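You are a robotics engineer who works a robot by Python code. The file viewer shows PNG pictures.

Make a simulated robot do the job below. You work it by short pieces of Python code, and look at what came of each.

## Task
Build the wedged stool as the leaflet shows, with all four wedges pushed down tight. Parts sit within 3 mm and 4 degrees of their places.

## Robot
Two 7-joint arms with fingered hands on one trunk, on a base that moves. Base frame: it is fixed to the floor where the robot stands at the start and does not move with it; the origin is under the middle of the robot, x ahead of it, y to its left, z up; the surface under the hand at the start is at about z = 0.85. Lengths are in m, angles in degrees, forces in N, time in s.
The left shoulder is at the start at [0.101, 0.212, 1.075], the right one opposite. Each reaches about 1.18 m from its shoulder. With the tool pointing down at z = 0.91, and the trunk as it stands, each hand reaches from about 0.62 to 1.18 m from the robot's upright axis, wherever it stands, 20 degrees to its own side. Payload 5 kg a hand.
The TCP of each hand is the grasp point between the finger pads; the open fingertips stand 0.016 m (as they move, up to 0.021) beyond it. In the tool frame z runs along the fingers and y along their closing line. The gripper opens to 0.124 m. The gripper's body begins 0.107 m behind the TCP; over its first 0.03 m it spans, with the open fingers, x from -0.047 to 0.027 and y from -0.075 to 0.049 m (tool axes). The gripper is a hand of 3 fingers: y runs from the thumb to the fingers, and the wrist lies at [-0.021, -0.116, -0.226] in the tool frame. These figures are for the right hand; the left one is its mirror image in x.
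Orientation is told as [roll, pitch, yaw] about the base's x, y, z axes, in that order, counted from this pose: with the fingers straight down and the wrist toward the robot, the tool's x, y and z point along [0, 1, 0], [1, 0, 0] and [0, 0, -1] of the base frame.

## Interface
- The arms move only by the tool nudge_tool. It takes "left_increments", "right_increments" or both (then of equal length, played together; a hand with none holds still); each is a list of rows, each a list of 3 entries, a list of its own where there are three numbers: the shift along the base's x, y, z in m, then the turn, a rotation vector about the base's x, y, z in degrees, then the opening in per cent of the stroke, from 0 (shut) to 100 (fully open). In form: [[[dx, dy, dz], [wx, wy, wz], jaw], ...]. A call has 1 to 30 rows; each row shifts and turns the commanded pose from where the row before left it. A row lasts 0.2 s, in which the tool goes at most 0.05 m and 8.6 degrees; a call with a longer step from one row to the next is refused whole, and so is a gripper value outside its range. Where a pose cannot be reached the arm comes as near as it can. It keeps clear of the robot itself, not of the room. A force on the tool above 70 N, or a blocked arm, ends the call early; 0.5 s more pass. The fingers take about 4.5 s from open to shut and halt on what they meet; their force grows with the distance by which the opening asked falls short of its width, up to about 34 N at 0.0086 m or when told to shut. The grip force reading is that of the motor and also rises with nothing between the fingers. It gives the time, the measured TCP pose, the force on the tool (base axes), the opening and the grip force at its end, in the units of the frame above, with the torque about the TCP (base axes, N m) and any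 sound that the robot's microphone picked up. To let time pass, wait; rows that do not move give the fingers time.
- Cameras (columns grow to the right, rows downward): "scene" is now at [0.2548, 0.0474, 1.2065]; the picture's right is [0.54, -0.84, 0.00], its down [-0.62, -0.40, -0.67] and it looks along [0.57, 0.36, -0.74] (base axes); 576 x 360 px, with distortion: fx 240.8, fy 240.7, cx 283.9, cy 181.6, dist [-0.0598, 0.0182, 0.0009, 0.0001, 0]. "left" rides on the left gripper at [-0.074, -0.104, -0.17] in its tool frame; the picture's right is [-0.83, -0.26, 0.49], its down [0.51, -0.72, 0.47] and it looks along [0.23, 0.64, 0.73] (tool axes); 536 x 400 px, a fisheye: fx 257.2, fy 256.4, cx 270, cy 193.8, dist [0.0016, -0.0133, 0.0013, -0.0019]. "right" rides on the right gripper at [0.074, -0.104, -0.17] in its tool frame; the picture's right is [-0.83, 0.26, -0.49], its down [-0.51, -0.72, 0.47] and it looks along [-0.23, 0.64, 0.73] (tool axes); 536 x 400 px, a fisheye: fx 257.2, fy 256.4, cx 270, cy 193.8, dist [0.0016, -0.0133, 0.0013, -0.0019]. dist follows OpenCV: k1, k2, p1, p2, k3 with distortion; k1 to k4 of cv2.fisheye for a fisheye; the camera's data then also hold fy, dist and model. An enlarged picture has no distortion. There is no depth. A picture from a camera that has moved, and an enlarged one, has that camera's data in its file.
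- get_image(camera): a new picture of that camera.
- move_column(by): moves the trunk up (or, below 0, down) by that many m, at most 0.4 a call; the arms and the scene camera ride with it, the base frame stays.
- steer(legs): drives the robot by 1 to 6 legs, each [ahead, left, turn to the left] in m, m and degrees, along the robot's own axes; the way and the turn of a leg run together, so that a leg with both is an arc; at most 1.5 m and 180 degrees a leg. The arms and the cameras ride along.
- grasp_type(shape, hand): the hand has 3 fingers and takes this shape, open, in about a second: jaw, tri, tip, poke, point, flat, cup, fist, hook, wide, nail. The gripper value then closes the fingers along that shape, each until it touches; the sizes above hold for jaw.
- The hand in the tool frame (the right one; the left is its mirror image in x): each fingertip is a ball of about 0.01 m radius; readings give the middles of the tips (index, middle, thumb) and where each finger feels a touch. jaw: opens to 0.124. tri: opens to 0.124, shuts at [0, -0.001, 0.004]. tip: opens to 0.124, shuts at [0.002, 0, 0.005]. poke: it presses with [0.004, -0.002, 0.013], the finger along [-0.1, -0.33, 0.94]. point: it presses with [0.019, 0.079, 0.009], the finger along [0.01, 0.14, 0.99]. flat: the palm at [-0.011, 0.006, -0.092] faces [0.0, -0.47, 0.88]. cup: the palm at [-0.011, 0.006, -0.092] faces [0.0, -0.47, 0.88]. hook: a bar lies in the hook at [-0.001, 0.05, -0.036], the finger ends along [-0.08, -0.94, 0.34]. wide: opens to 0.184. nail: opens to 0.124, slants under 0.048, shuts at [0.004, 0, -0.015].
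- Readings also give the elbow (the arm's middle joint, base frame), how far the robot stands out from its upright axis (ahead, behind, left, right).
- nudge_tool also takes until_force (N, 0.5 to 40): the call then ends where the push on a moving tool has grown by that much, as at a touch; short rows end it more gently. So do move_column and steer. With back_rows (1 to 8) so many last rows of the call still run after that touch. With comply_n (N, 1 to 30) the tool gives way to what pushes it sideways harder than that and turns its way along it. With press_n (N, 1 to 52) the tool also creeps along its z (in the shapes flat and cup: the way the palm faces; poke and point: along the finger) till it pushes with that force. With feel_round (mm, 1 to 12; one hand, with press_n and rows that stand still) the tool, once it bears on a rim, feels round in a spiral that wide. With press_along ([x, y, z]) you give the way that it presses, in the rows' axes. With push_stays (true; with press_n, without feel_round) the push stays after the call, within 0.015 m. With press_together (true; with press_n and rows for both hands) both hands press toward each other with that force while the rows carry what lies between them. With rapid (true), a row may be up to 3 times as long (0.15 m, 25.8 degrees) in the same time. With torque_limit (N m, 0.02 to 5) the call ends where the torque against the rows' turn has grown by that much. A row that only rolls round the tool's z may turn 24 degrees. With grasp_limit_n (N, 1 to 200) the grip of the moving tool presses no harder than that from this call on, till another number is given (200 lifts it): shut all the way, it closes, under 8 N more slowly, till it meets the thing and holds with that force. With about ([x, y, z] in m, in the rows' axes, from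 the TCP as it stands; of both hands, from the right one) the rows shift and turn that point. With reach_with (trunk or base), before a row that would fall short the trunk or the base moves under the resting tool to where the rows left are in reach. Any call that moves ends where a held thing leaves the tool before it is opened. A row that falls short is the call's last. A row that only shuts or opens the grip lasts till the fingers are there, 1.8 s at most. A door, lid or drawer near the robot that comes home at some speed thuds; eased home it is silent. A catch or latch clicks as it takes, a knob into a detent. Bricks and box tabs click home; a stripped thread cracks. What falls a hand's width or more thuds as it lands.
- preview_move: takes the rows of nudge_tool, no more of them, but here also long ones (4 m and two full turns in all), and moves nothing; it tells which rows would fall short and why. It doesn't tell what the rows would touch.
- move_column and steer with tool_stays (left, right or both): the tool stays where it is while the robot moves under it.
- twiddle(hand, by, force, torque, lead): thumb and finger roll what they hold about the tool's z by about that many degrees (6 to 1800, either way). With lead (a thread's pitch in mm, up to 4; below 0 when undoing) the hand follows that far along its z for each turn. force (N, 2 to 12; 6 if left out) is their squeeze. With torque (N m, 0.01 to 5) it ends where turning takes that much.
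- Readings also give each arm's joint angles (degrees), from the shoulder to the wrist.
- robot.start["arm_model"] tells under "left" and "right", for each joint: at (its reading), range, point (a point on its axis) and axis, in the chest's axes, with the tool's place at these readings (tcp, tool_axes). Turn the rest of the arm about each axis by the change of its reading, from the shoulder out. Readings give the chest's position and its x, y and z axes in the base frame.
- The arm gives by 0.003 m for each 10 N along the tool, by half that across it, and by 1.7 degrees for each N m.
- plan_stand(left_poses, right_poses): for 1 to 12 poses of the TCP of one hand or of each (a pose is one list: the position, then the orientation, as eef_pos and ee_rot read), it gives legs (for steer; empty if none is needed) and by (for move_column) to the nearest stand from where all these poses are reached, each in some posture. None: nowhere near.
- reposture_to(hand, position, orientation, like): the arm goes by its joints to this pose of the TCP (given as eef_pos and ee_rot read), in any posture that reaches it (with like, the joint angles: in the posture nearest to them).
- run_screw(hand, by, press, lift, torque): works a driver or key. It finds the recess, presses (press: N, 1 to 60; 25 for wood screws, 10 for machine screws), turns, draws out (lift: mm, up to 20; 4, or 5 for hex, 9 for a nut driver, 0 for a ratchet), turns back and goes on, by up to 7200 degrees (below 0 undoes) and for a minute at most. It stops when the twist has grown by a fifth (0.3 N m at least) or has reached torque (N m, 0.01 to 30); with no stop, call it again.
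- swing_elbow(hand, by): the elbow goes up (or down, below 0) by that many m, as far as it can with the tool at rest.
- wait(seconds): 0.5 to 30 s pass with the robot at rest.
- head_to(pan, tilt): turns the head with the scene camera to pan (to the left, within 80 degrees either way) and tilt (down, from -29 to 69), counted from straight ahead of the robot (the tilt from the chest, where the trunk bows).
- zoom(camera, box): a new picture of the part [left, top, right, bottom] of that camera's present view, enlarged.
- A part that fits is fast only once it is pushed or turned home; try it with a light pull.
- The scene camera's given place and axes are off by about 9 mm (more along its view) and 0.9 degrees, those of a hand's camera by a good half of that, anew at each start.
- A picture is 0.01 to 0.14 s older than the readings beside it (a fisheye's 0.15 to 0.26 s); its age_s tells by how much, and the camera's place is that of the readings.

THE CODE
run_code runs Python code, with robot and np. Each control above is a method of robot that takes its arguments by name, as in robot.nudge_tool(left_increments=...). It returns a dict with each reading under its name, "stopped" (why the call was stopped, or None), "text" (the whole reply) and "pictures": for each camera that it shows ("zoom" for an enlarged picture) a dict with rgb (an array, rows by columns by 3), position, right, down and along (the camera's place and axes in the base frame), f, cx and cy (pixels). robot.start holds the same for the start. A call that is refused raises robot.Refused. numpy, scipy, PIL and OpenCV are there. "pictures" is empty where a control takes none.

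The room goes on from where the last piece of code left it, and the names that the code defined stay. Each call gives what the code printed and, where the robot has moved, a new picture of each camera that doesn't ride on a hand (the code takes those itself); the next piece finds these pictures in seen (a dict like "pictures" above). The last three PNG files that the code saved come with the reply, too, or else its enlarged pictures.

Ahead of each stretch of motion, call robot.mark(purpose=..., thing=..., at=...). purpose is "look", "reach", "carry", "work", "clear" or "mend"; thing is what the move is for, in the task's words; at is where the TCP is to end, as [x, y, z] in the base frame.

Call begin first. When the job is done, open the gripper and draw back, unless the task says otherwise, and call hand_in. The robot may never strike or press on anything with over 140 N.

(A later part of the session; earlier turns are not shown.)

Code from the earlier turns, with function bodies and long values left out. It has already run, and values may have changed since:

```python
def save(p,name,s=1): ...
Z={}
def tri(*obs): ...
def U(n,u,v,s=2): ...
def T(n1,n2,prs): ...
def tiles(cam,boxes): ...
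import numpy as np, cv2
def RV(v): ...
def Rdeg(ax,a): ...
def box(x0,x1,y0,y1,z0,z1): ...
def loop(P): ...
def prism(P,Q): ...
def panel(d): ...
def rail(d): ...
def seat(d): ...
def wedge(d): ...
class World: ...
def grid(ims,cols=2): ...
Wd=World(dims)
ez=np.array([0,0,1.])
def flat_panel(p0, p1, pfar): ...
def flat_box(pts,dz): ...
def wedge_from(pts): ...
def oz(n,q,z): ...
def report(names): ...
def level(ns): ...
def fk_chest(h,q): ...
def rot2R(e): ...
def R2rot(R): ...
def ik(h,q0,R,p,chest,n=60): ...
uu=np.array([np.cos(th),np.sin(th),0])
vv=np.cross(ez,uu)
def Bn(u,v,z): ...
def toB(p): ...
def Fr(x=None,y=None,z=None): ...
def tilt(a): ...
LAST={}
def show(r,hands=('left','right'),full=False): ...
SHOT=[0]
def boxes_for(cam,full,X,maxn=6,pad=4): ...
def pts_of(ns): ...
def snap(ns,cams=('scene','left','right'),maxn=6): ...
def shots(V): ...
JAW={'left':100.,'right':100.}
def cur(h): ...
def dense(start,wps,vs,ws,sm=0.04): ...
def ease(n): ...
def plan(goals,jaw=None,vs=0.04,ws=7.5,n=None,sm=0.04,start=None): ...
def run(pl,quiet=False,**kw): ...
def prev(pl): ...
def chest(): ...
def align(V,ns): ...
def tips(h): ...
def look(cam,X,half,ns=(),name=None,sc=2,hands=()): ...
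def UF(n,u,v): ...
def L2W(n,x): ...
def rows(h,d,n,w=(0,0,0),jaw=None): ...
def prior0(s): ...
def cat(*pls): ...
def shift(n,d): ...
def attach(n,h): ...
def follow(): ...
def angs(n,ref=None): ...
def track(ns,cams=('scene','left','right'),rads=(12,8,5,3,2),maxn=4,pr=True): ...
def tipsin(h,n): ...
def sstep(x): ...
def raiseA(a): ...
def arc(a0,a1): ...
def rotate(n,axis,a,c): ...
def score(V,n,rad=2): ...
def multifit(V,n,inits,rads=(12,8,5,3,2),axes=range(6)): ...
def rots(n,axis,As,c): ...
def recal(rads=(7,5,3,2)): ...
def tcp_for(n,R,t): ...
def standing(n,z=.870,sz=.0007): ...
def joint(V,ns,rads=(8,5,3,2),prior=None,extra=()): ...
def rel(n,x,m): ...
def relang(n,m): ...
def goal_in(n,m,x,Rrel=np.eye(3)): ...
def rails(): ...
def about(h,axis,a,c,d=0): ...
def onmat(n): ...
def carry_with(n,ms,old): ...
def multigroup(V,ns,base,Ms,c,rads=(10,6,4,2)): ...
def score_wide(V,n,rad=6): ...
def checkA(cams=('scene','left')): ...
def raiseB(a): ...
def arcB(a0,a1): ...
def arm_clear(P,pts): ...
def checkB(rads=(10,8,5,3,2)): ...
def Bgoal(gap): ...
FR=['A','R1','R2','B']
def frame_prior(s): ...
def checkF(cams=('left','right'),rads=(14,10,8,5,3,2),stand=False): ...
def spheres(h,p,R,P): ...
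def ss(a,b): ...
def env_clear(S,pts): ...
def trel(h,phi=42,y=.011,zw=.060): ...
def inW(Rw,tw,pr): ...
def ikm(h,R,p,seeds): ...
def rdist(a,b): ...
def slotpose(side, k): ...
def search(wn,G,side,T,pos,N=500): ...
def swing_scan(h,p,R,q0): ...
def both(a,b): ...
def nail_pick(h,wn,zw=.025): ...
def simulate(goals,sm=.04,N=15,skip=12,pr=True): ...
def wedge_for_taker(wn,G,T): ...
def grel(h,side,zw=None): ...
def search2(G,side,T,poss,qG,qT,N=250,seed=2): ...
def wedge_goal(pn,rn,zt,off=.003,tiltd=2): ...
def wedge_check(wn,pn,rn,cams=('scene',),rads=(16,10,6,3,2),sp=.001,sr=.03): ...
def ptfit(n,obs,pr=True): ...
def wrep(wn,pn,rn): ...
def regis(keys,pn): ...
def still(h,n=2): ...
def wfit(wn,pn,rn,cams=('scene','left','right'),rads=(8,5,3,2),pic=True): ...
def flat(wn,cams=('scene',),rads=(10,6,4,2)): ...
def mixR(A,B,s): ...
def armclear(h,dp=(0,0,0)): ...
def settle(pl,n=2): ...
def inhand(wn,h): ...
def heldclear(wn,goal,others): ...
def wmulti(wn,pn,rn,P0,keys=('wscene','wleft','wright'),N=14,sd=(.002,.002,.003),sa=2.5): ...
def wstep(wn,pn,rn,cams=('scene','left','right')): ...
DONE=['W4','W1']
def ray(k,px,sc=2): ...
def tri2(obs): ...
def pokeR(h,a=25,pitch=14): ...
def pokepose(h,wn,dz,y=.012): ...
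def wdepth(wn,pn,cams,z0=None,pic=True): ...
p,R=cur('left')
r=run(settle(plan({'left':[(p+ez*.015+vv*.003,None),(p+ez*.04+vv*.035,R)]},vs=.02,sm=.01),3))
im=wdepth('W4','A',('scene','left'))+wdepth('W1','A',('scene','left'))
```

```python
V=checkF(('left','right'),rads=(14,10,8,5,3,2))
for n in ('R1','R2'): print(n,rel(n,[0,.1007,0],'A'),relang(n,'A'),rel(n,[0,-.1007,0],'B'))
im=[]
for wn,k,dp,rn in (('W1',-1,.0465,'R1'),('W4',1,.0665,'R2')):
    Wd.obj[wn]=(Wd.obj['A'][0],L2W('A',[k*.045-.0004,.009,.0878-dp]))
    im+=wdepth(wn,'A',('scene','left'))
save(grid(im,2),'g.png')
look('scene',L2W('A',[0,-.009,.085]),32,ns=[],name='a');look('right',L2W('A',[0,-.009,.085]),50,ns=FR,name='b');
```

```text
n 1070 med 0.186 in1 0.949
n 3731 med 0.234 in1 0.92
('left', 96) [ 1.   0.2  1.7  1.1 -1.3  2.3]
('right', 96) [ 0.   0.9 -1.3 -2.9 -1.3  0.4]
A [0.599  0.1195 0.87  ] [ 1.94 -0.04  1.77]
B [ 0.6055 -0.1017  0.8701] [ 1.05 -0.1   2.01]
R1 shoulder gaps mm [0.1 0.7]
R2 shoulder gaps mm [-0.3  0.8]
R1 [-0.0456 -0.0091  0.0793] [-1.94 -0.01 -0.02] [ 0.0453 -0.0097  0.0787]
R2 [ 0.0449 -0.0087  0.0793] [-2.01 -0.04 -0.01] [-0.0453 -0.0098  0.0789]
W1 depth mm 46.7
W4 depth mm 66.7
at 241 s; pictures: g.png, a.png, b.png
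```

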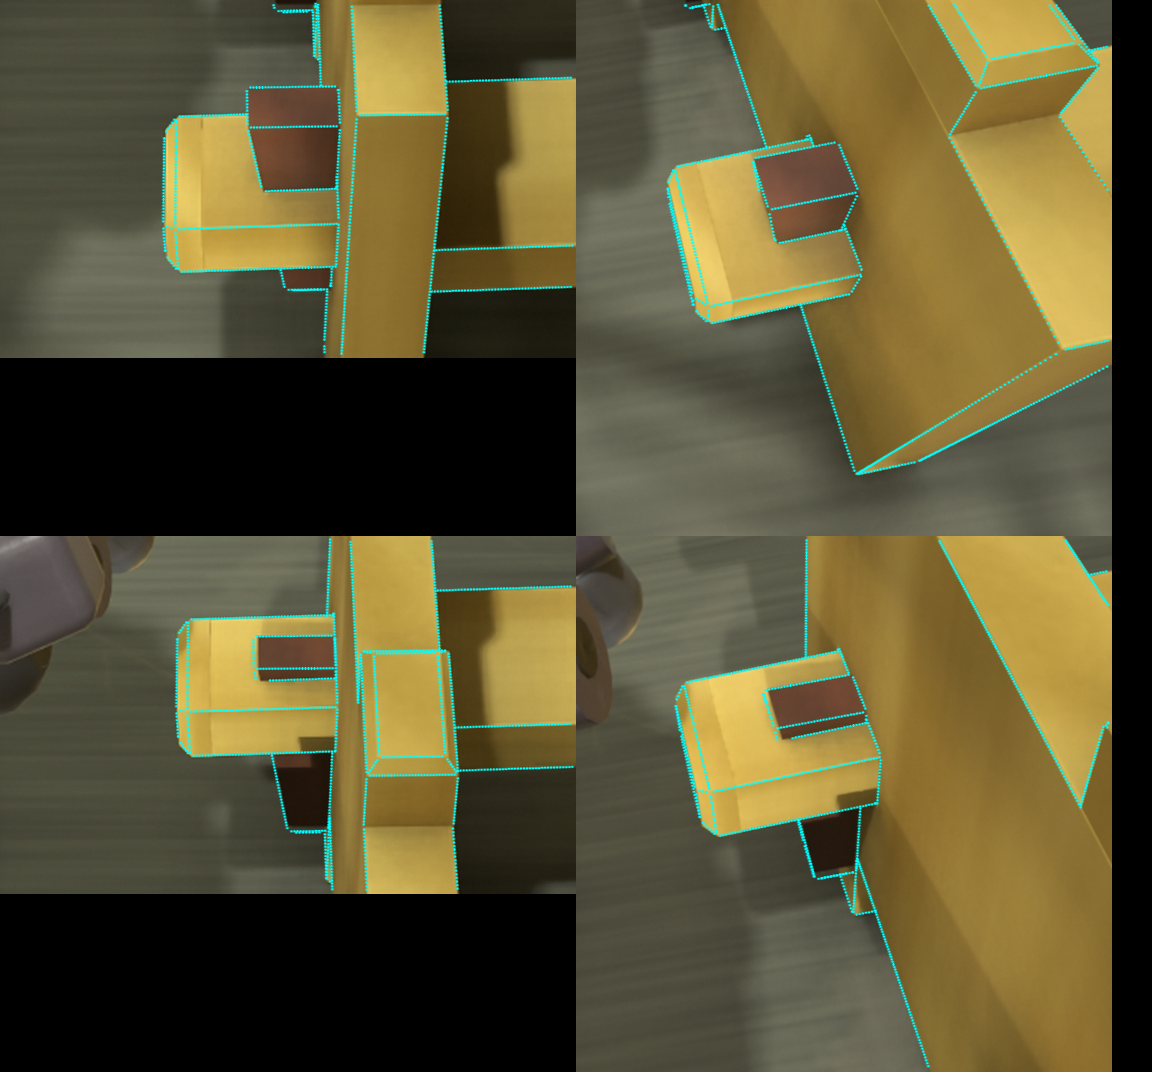

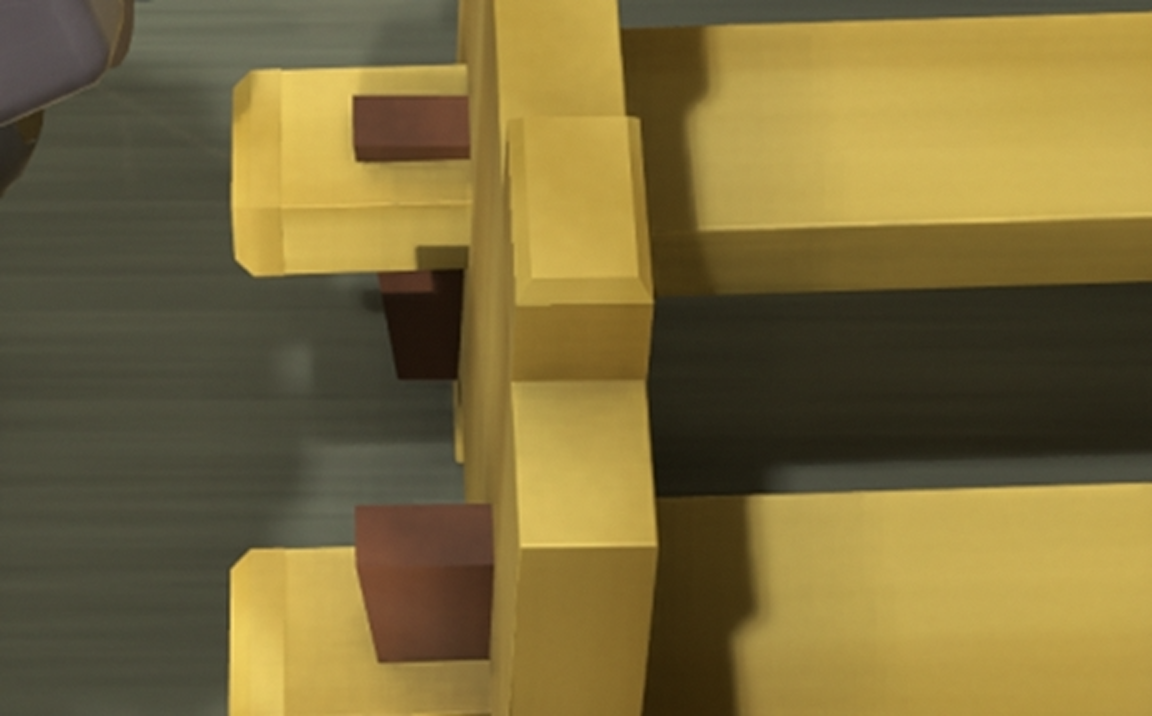

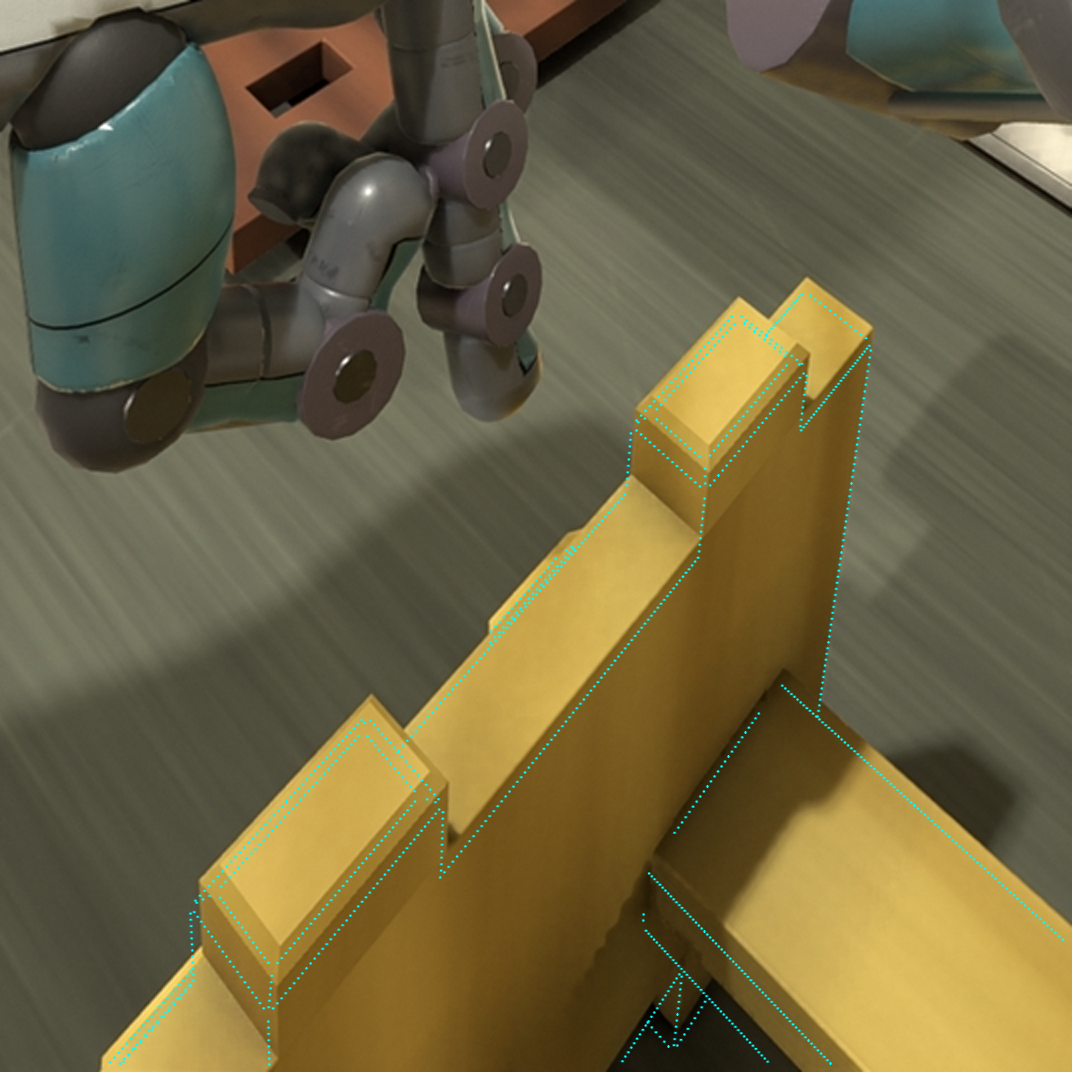

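```python
r=robot.wait(seconds=2);LAST.update(r)
def frame_and_wedges(cams=('left','right'),wc={'A':('scene','left')}):
    old={w:(pn,k,rel(w,[0,0,0],pn)[2]) for w,(pn,k) in SLOT.items() if w in DONE}
    checkF(cams,rads=(14,10,8,5,3,2));im=[]
    for w,(pn,k,z) in old.items(): Wd.obj[w]=(Wd.obj[pn][0],L2W(pn,[rel(k,[0,.126*(1 if pn=='A' else -1),0],pn)[0],.009,z]))
    for w,(pn,k,z) in old.items():
        if pn in wc: im+=wdepth(w,pn,wc[pn])
    if im: save(grid(im,4),'g.png')
SLOT={'W1':('A','R1'),'W4':('A','R2'),'W3':('B','R2'),'W2':('B','R1')}
frame_and_wedges()
save(robot.zoom(camera='scene',box=[262,128,324,166])['pictures']['zoom']['rgb'],'a.png');save(robot.zoom(camera='scene',box=[236,163,290,197])['pictures']['zoom']['rgb'],'b.png')
```

```text
n 1070 med 0.175 in1 0.945
n 3739 med 0.234 in1 0.926
('left', 99) [ 1.3  0.1  1.9  1.2 -0.9  2.6]
('right', 99) [ 0.   1.1 -1.2 -2.8 -1.1  0.5]
A [0.5991 0.1194 0.8699] [ 1.95 -0.06  1.75]
B [ 0.6055 -0.1018  0.87  ] [ 1.04 -0.13  2.  ]
R1 shoulder gaps mm [0.1 0.7]
R2 shoulder gaps mm [-0.4  0.8]
W1 depth mm 46.4
W4 depth mm 67.2
at 243 s; pictures: scene, dleft.png, a.png, b.png
```

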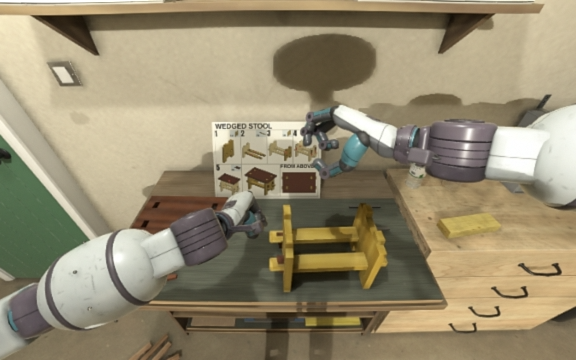

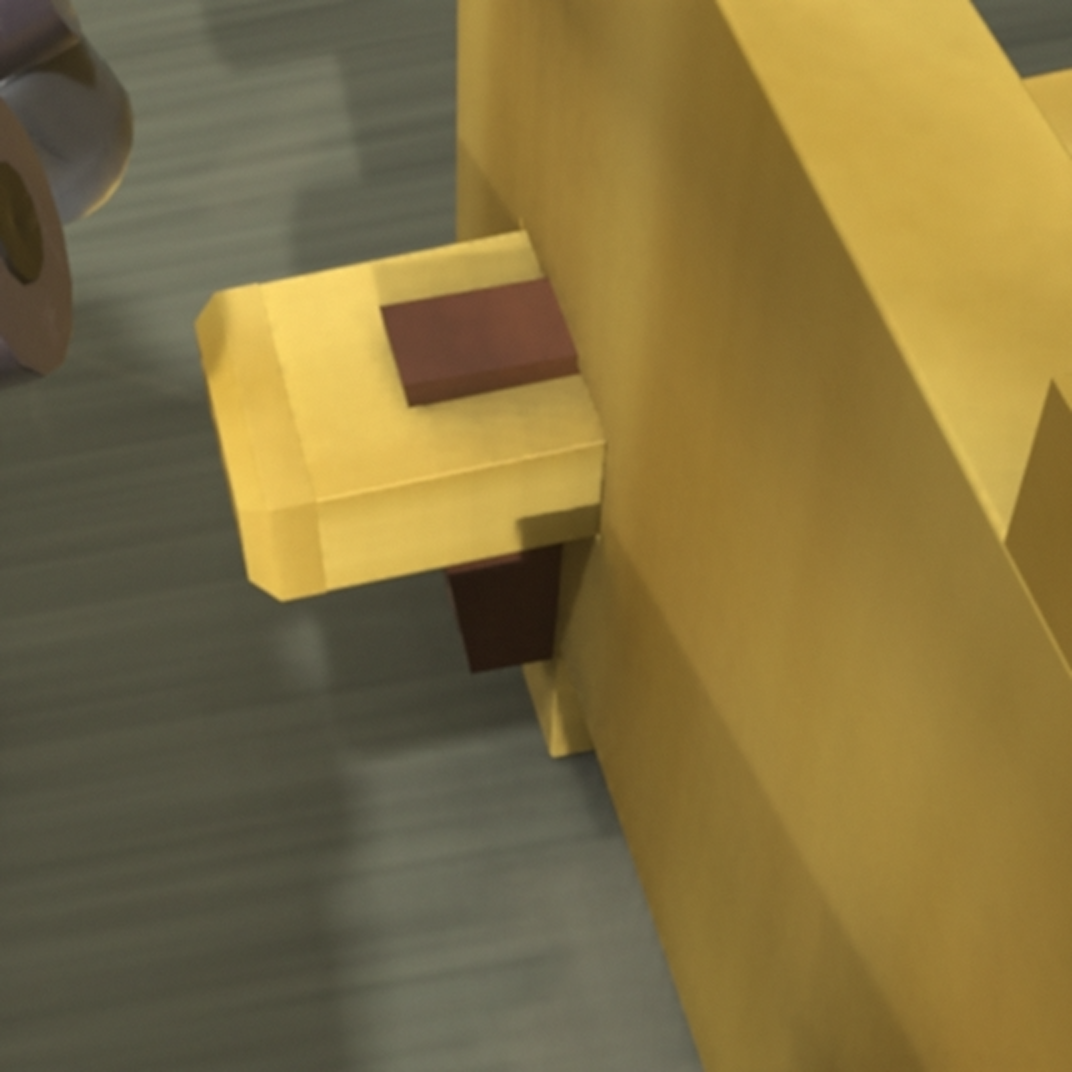

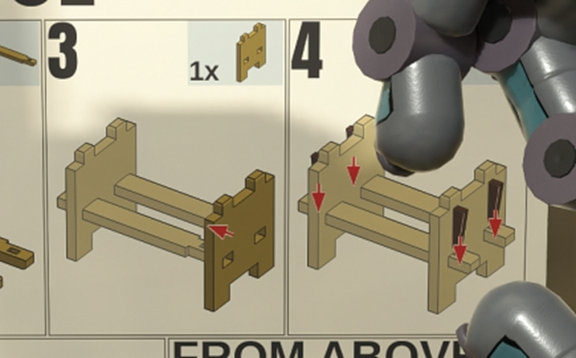

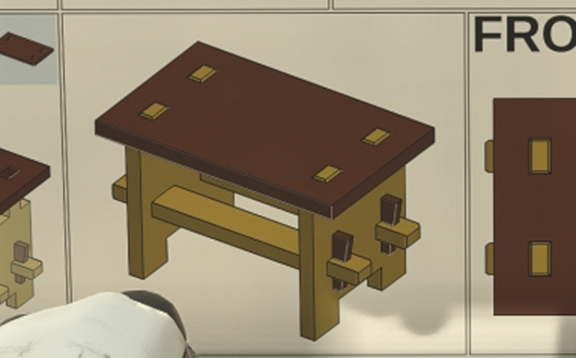

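```python
p=tiles('scene',[[259,180.5,281,196.5]])[0];p['shot']=SHOT[0];Z['a']=p;save(Wd.draw(p,[],2),'a.png')
p=tiles('scene',[[264,180.5,277,191.5]])[0];p['shot']=SHOT[0];Z['b']=p;save(Wd.draw(p,[],2),'b.png')
```

```text
at 243 s; pictures: a.png, b.png
```

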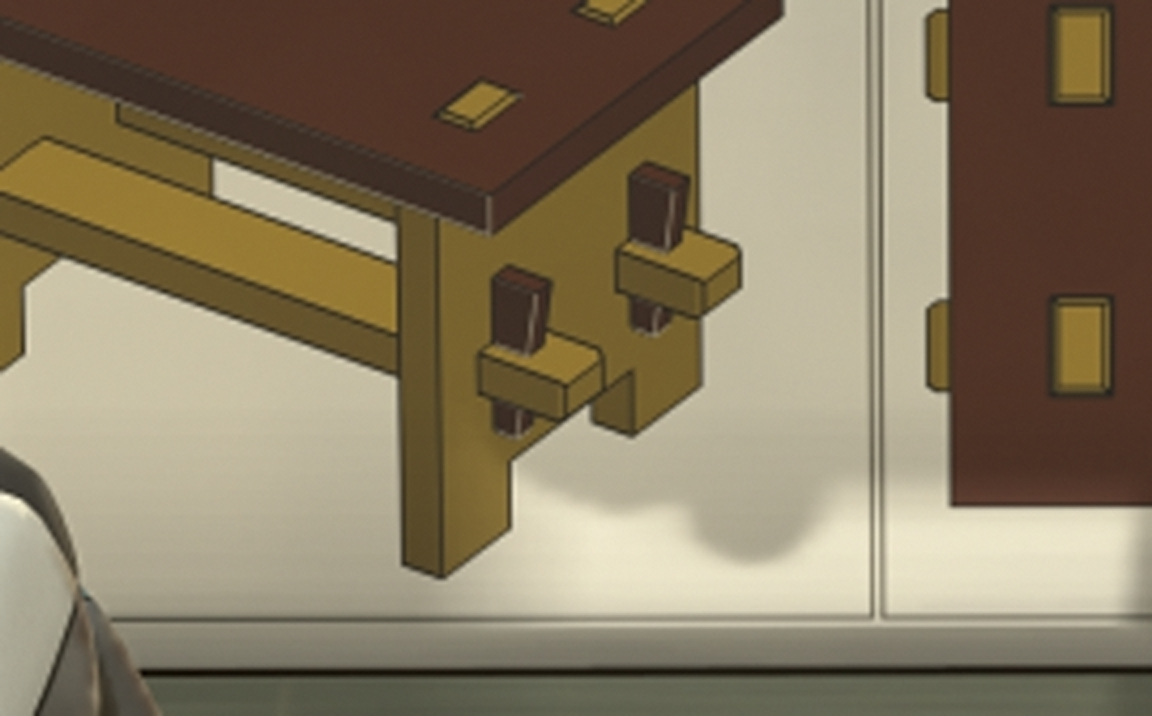

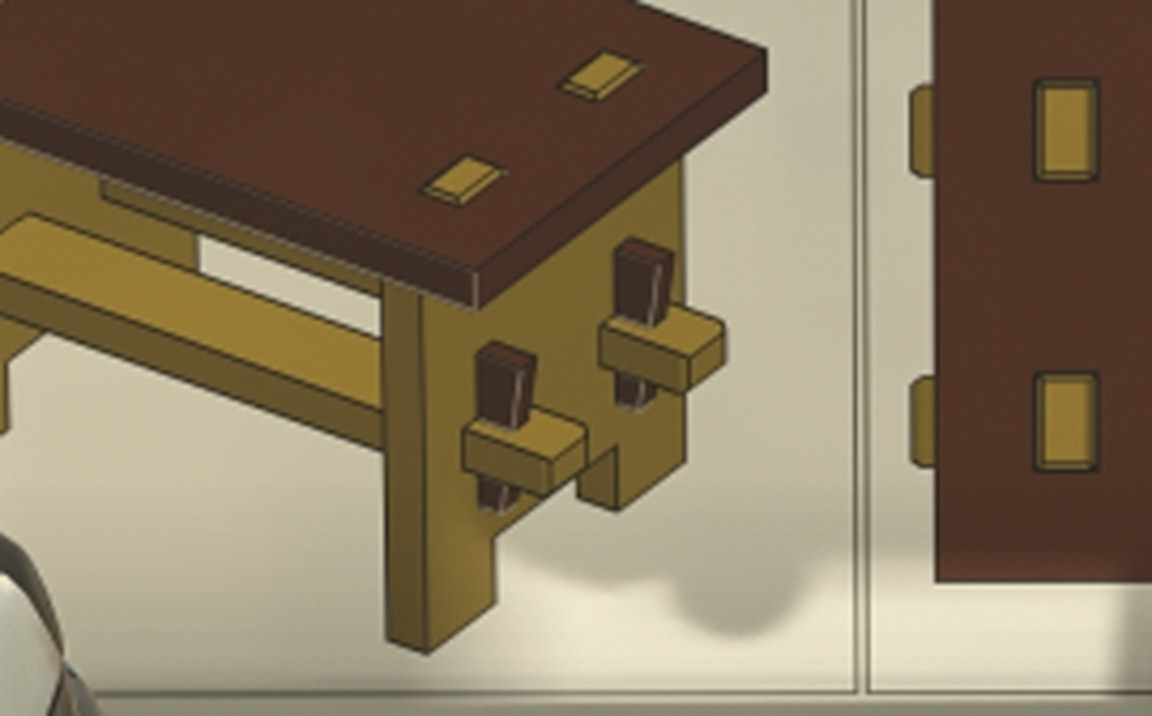

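```python
Rs=Rdeg(ez,angs('A')[2]+1)@tilt(-48)
def scoop(y,z):
    c=L2W('A',[.0448,.009+y,.02]);c[2]=z;return c-Rs@np.array([-.002,0,.005]),Rs
robot.mark(purpose='mend',thing='wedge',at=scoop(.0115,.882)[0].tolist())
g=scoop(.13,1.0);simulate({'left':[g]});r=run(plan({'left':[g]},vs=.03))
r=robot.grasp_type(shape='tip',hand='left');JAW['left']=100;LAST.update(r)
g=scoop(.065,.90);simulate({'left':[g]})
r=run(settle(plan({'left':[g]},jaw={'left':14},n=18),3));print(r['left_fingertips'])
X=cur('left')[0]+ez*.03;look('scene',X,44,ns=FR+DONE,name='a',hands=('left',));look('left',X,110,ns=FR+DONE,name='b',hands=('left',));look('right',X,60,ns=[],name='c',hands=('left',));
```

```text
L err 0.000 fingers 0.036 arm 0.090 table 0.168 leaflet 0.262 | R err 0.000 fingers 0.174 arm 0.216 table 0.401 leaflet 0.418 | hands 0.127 {'left': [44, 66, -54, 122, 49, -29, 79], 'right': [118, 66, -112, 133, 21, -15, 103]}
left uvz [0.6385 0.2646 1.0028] rot [-47.6, -0.3, 14.7] F [ 0.4  0.2 -1.2] M [-0.04 -0.04  0.01] gap 0.0 gf 0.1 q [44.3, 66.0, -54.5, 122.0, 48.8, -28.8, 78.1] elb [0.21 0.76 1.19]
   | left joints allow a turn about the tool's z of: [20.0, -120.0]
L err 0.000 fingers 0.037 arm 0.089 table 0.068 leaflet 0.211 | R err 0.000 fingers 0.174 arm 0.216 table 0.401 leaflet 0.418 | hands 0.237 {'left': [37, 54, -55, 115, 34, -29, 82], 'right': [118, 66, -112, 133, 21, -15, 103]}
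left uvz [0.6409 0.1978 0.9025] rot [-47.9, -0.1, 15.0] F [-0.8  0.2  0. ] M [ 0.    0.   -0.04] gap 0.015 gf 0.1 q [37.0, 53.7, -54.8, 115.0, 34.3, -28.9, 81.4] elb [0.22 0.7  1.1 ]
   | left_mean force: [0.0, 0.06, -0.02]
   | right_mean force: [0.11, -0.42, 0.11]
   | left joints allow a turn about the tool's z of: [360.0, -130.0]
[[-0.0034, 0.0178, 0.0061], [0.0124, -0.0041, -0.0568], [0.0001, -0.0195, 0.0033]]
at 249 s; pictures: scene, a.png, b.png, c.png
```

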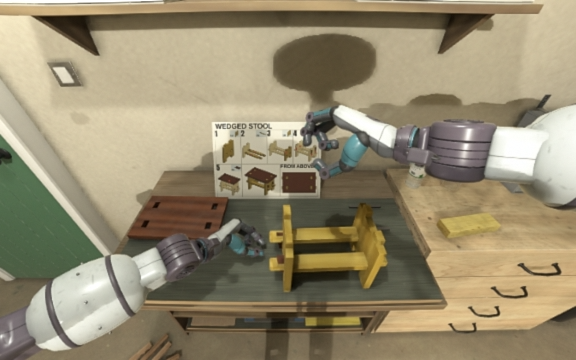

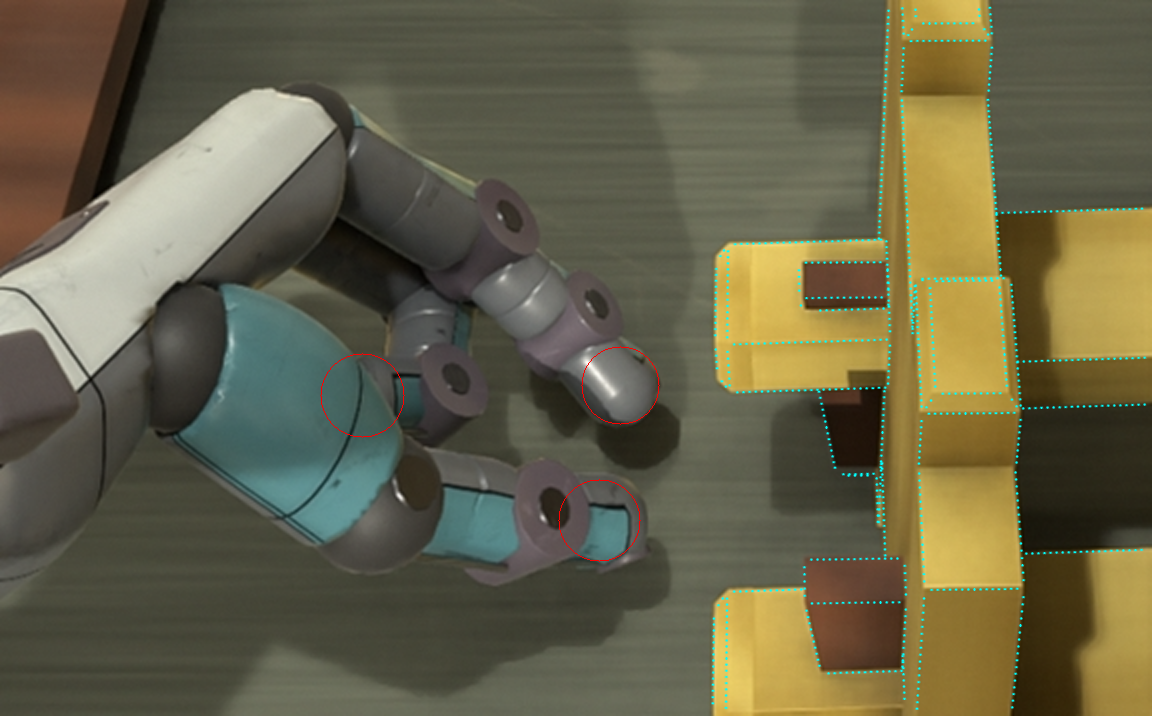

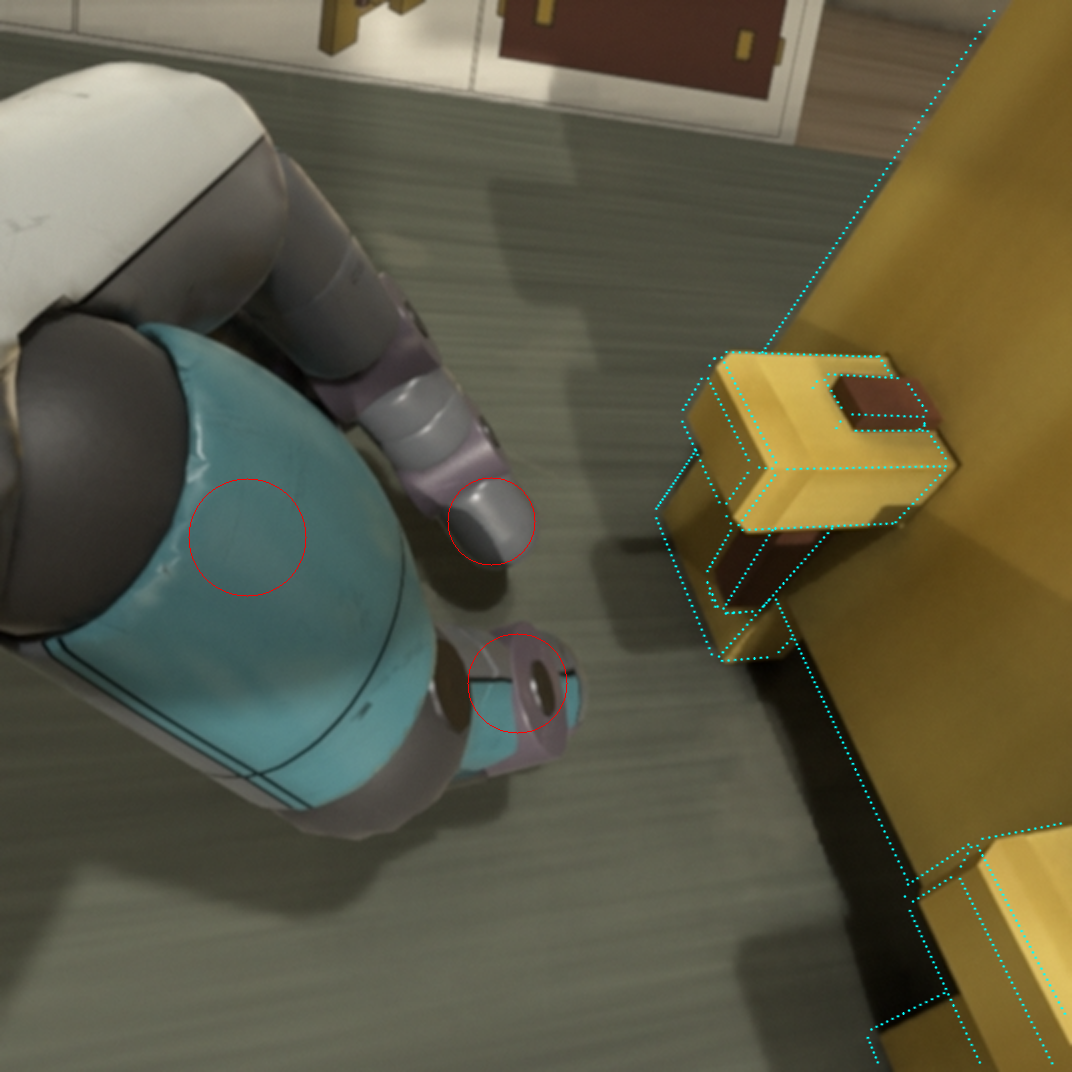

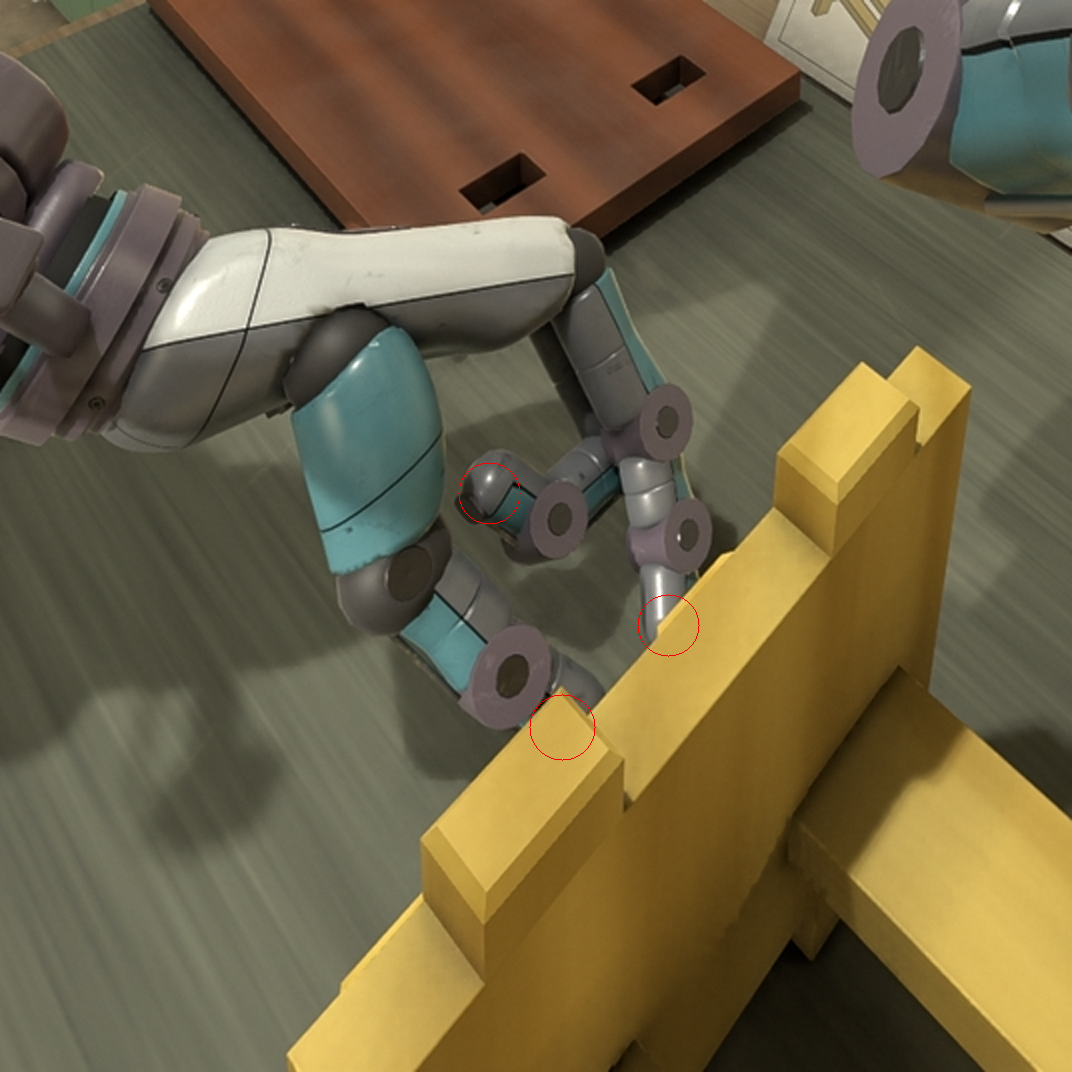

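```python
regis('ac','A');p,R=cur('left')
K={k:R.T@(tri2([('a',a),('c',b)])-p) for k,a,b in (('tM',(420,488),(410,573)),('tI',(553,508),(512,676)),('iD',(596,303),(688,536)),('iP',(509,215),(667,421)),('mD',(456,377),(560,519)))}
for k in K: print(k,np.round(K[k],4))
ex=np.array([1.,0,0]);CS={'tM':(K['tM']+ex*.015,.018),'tI':(K['tI']+ex*.012,.016),'iD':(K['iD']+ex*.011,.014),'iP':(K['iP']+ex*.012,.016),'mD':(K['mD']+ex*.011,.014),'tprox':((K['tM']+K['tI'])/2+ex*.013,.013)}
from scipy.spatial import cKDTree
def boxd(X,c,hs): q=abs(X-c)-hs;return np.linalg.norm(np.maximum(q,0))+min(q.max(),0)
RA_,tA=Wd.obj['A']
for z in (.881,.895,.905,.915,.922):
    g=scoop(.0115,z);o={}
    for k,(c,rad) in CS.items():
        X_=RA_.T@(g[0]+g[1]@c-tA);o[k]=[round((boxd(X_,np.array([x,.028,.079]),np.array([.014,.0195,.009]))-rad)*1000) for x in (-.045,.045)]+[round((X_[2]-rad)*1000)]
    print(z,o)
print(toB(L2W('W4',[0,.009,0])))
```

```text
tM [-0.0156 -0.0441 -0.0578]
tI [-0.0108 -0.031  -0.0179]
iD [-0.0124  0.0293 -0.0086]
iP [-0.0168  0.0385 -0.039 ]
mD [ 0.0047  0.0052 -0.0361]
0.881 {'tM': [24, 25, 32], 'tI': [49, 34, 7], 'iD': [103, 40, 5], 'iP': [102, 22, 25], 'mD': [80, 35, 9], 'tprox': [38, 29, 24]}
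0.895 {'tM': [20, 20, 46], 'tI': [40, 22, 21], 'iD': [97, 26, 19], 'iP': [99, 13, 39], 'mD': [74, 22, 23], 'tprox': [30, 19, 38]}
0.905 {'tM': [20, 20, 56], 'tI': [34, 13, 31], 'iD': [94, 17, 29], 'iP': [98, 9, 49], 'mD': [71, 14, 33], 'tprox': [27, 14, 48]}
0.915 {'tM': [20, 20, 66], 'tI': [31, 6, 41], 'iD': [92, 9, 39], 'iP': [98, 9, 59], 'mD': [69, 7, 43], 'tprox': [25, 12, 58]}
0.922 {'tM': [20, 20, 73], 'tI': [29, 3, 48], 'iD': [91, 4, 46], 'iP': [98, 9, 66], 'mD': [68, 4, 50], 'tprox': [26, 12, 65]}
[0.6435 0.1381 0.8912]
at 249 s; pictures: 1506_zoom.png, 1508_zoom.png, 1509_zoom.png
```

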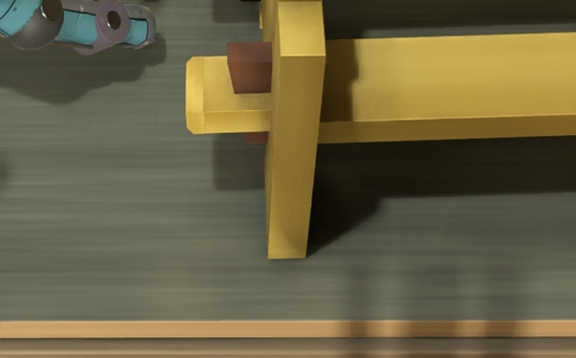

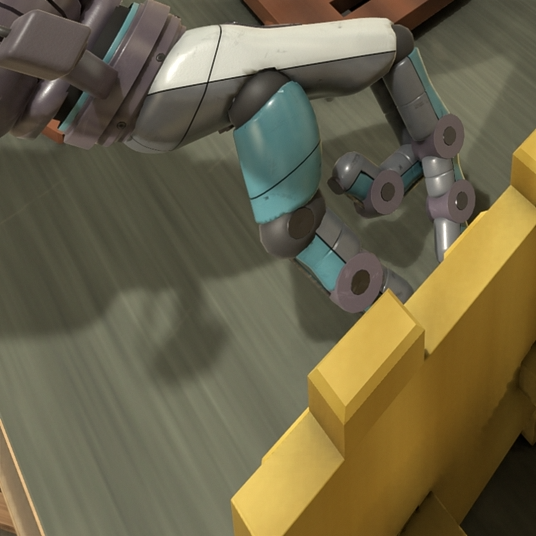

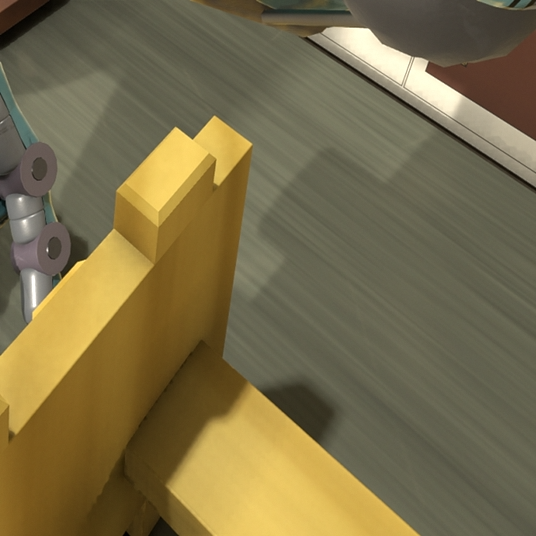

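```python
Rs=Rdeg(ez,angs('A')[2]+5)@tilt(-48)
r=run(plan({'left':[scoop(.04,.884),scoop(.02,.882)]},vs=.015,sm=.01),quiet=True)
r=run(plan({'left':[scoop(.0115,.881)]},n=5),until_force=2)
print(tipsin('left','W4'))
X=L2W('W4',[0,.01,0]);look('scene',X,24,ns=['W4'],name='a',hands=('left',));look('left',X,50,ns=[],name='b',hands=('left',));
```

```text
STOPPED: stopped in row 3 (left hand): the force on the tool changed by as much as was asked; the commanded pose now lies on the row's line, as far along as the tool got
left uvz [0.6436 0.1531 0.8857] rot [-48.2, 0.2, 19.1] F [ 1.4 -1.2  4.2] M [-0.03  0.09  0.07] gap 0.0169 gf 0.0 q [32.8, 46.2, -51.3, 115.2, 23.1, -35.5, 87.9] elb [0.22 0.66 1.04]
   | left_touch: [-, -, [0.0069, -0.0216, 0.016]]
   | left joints allow a turn about the tool's z of: [330.0, -130.0]
   | stopped in row 3 (left hand): the force on the tool changed by as much as was asked; the commanded pose now lies on the row's line, as far along as the tool got
[[ 0.0189  0.0185 -0.0074]
 [-0.0077  0.0748  0.0209]
 [-0.0189  0.0193 -0.0072]]
at 252 s; pictures: scene, a.png, b.png
```

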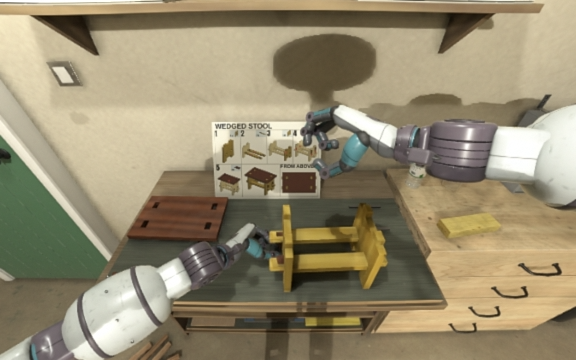

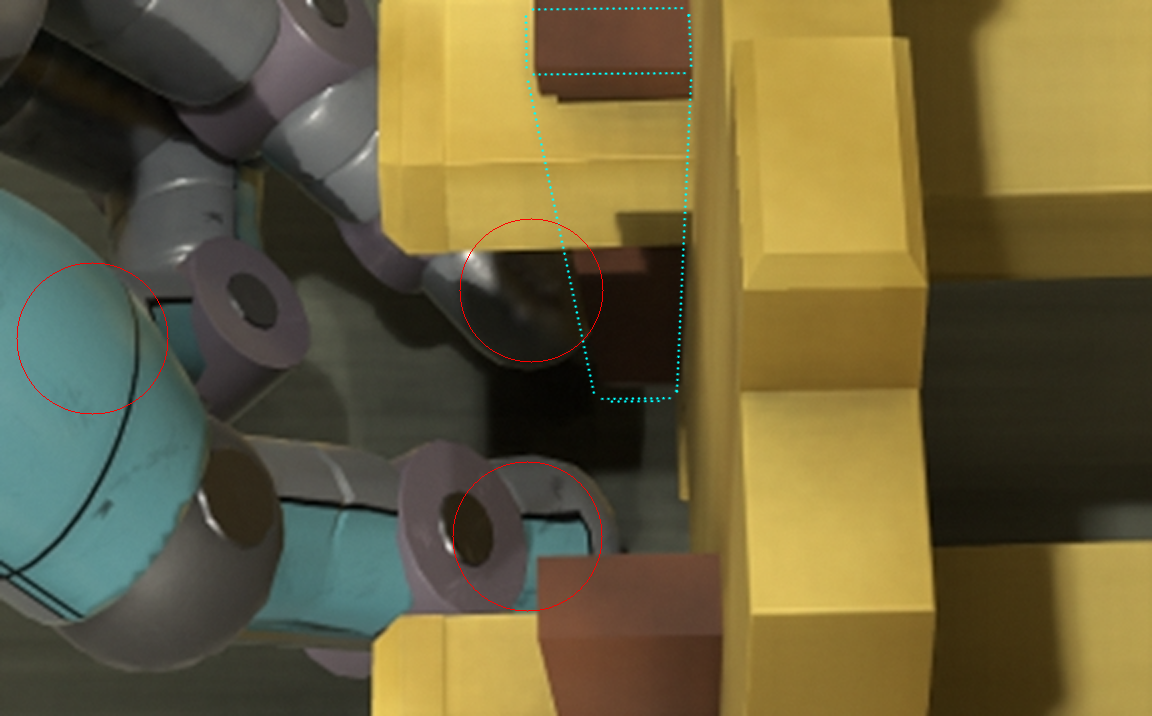

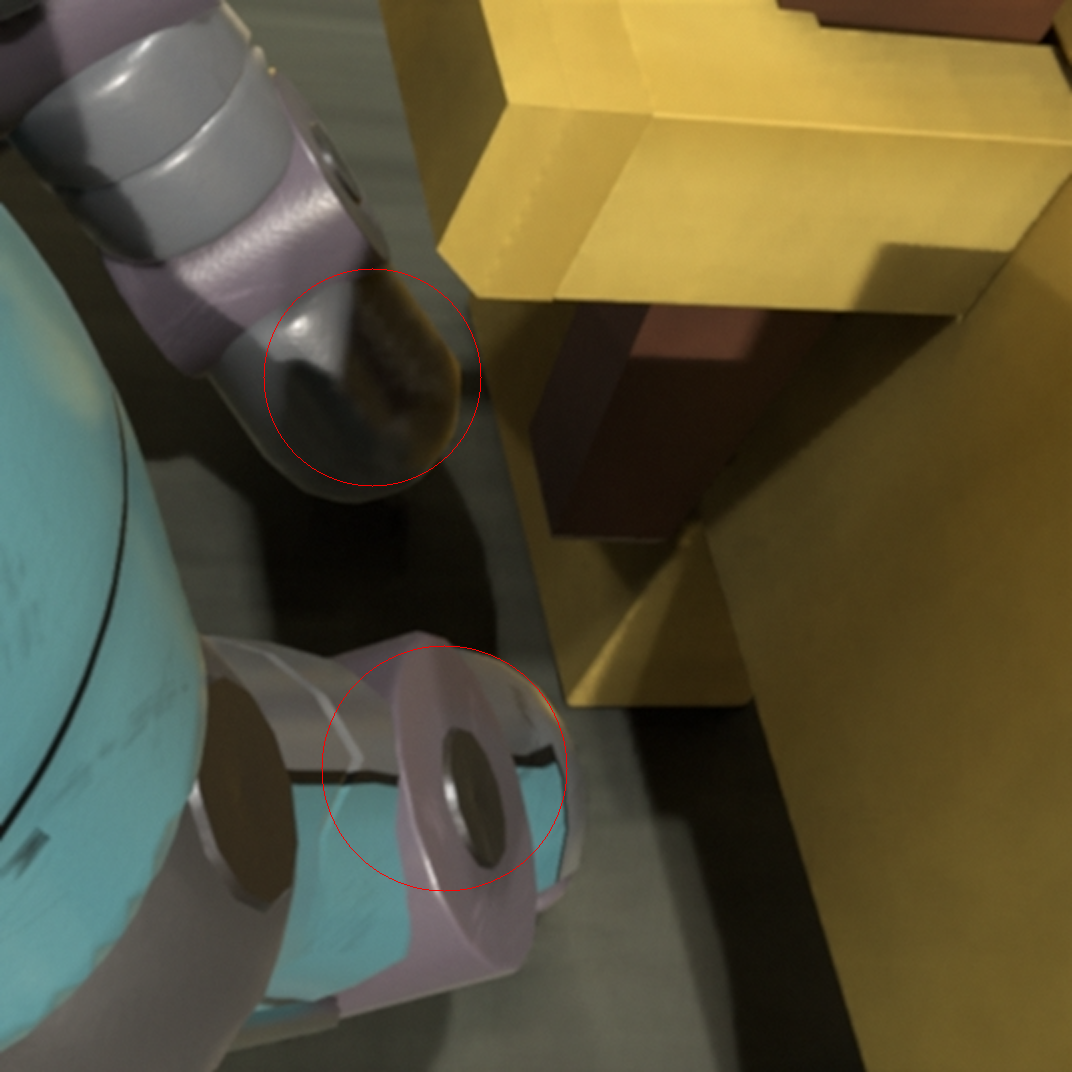

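```python
vA=Wd.obj['A'][0][:,1]*[1,1,0];uA=Wd.obj['A'][0][:,0]
r=run(rows('left',ez*.0018,1),quiet=True)
r=run(rows('left',-vA*.0062+uA*.001,3),until_force=2);print(tipsin('left','W4'))
r=run(rows('left',[0,0,0],3,jaw=0),grasp_limit_n=8);print(tipsin('left','W4'))
look('scene',X,24,ns=['W4'],name='a',hands=('left',));look('left',X,50,ns=[],name='b',hands=('left',));
```

```text
STOPPED: stopped in row 2 (left hand): the force on the tool changed by as much as was asked; the commanded pose now lies on the row's line, as far along as the tool got
left uvz [0.6416 0.1522 0.8868] rot [-48.1, 0.3, 19.2] F [ 1.4 -0.7  4.2] M [-0.02  0.05  0.02] gap 0.0151 gf 0.0 q [32.8, 46.2, -51.2, 115.4, 23.2, -35.8, 87.9] elb [0.22 0.66 1.04]
   | left_touch: [-, -, [0.0094, -0.0225, 0.0155]]
   | left joints allow a turn about the tool's z of: [340.0, -130.0]
   | stopped in row 2 (left hand): the force on the tool changed by as much as was asked; the commanded pose now lies on the row's line, as far along as the tool got
[[ 0.0169  0.0178 -0.0064]
 [-0.0098  0.074   0.0221]
 [-0.0211  0.0193 -0.0081]]
left uvz [0.6432 0.1538 0.8855] rot [-48.1, 0.2, 19.2] F [-0.5 -0.4  2.3] M [-0.04  0.03  0.  ] gap 0.0 gf 3.2 q [32.6, 46.2, -51.2, 115.3, 23.0, -35.7, 87.9] elb [0.22 0.66 1.04]
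   | left_mean force: [-0.39, -0.33, 2.36]
   | right_mean force: [0.03, 0.0, 0.21]
   | left joints allow a turn about the tool's z of: [340.0, -130.0]
[[ 0.0068  0.0182 -0.007 ]
 [-0.0097  0.0814  0.0249]
 [-0.0091  0.0201 -0.008 ]]
at 256 s; pictures: scene, a.png, b.png
```

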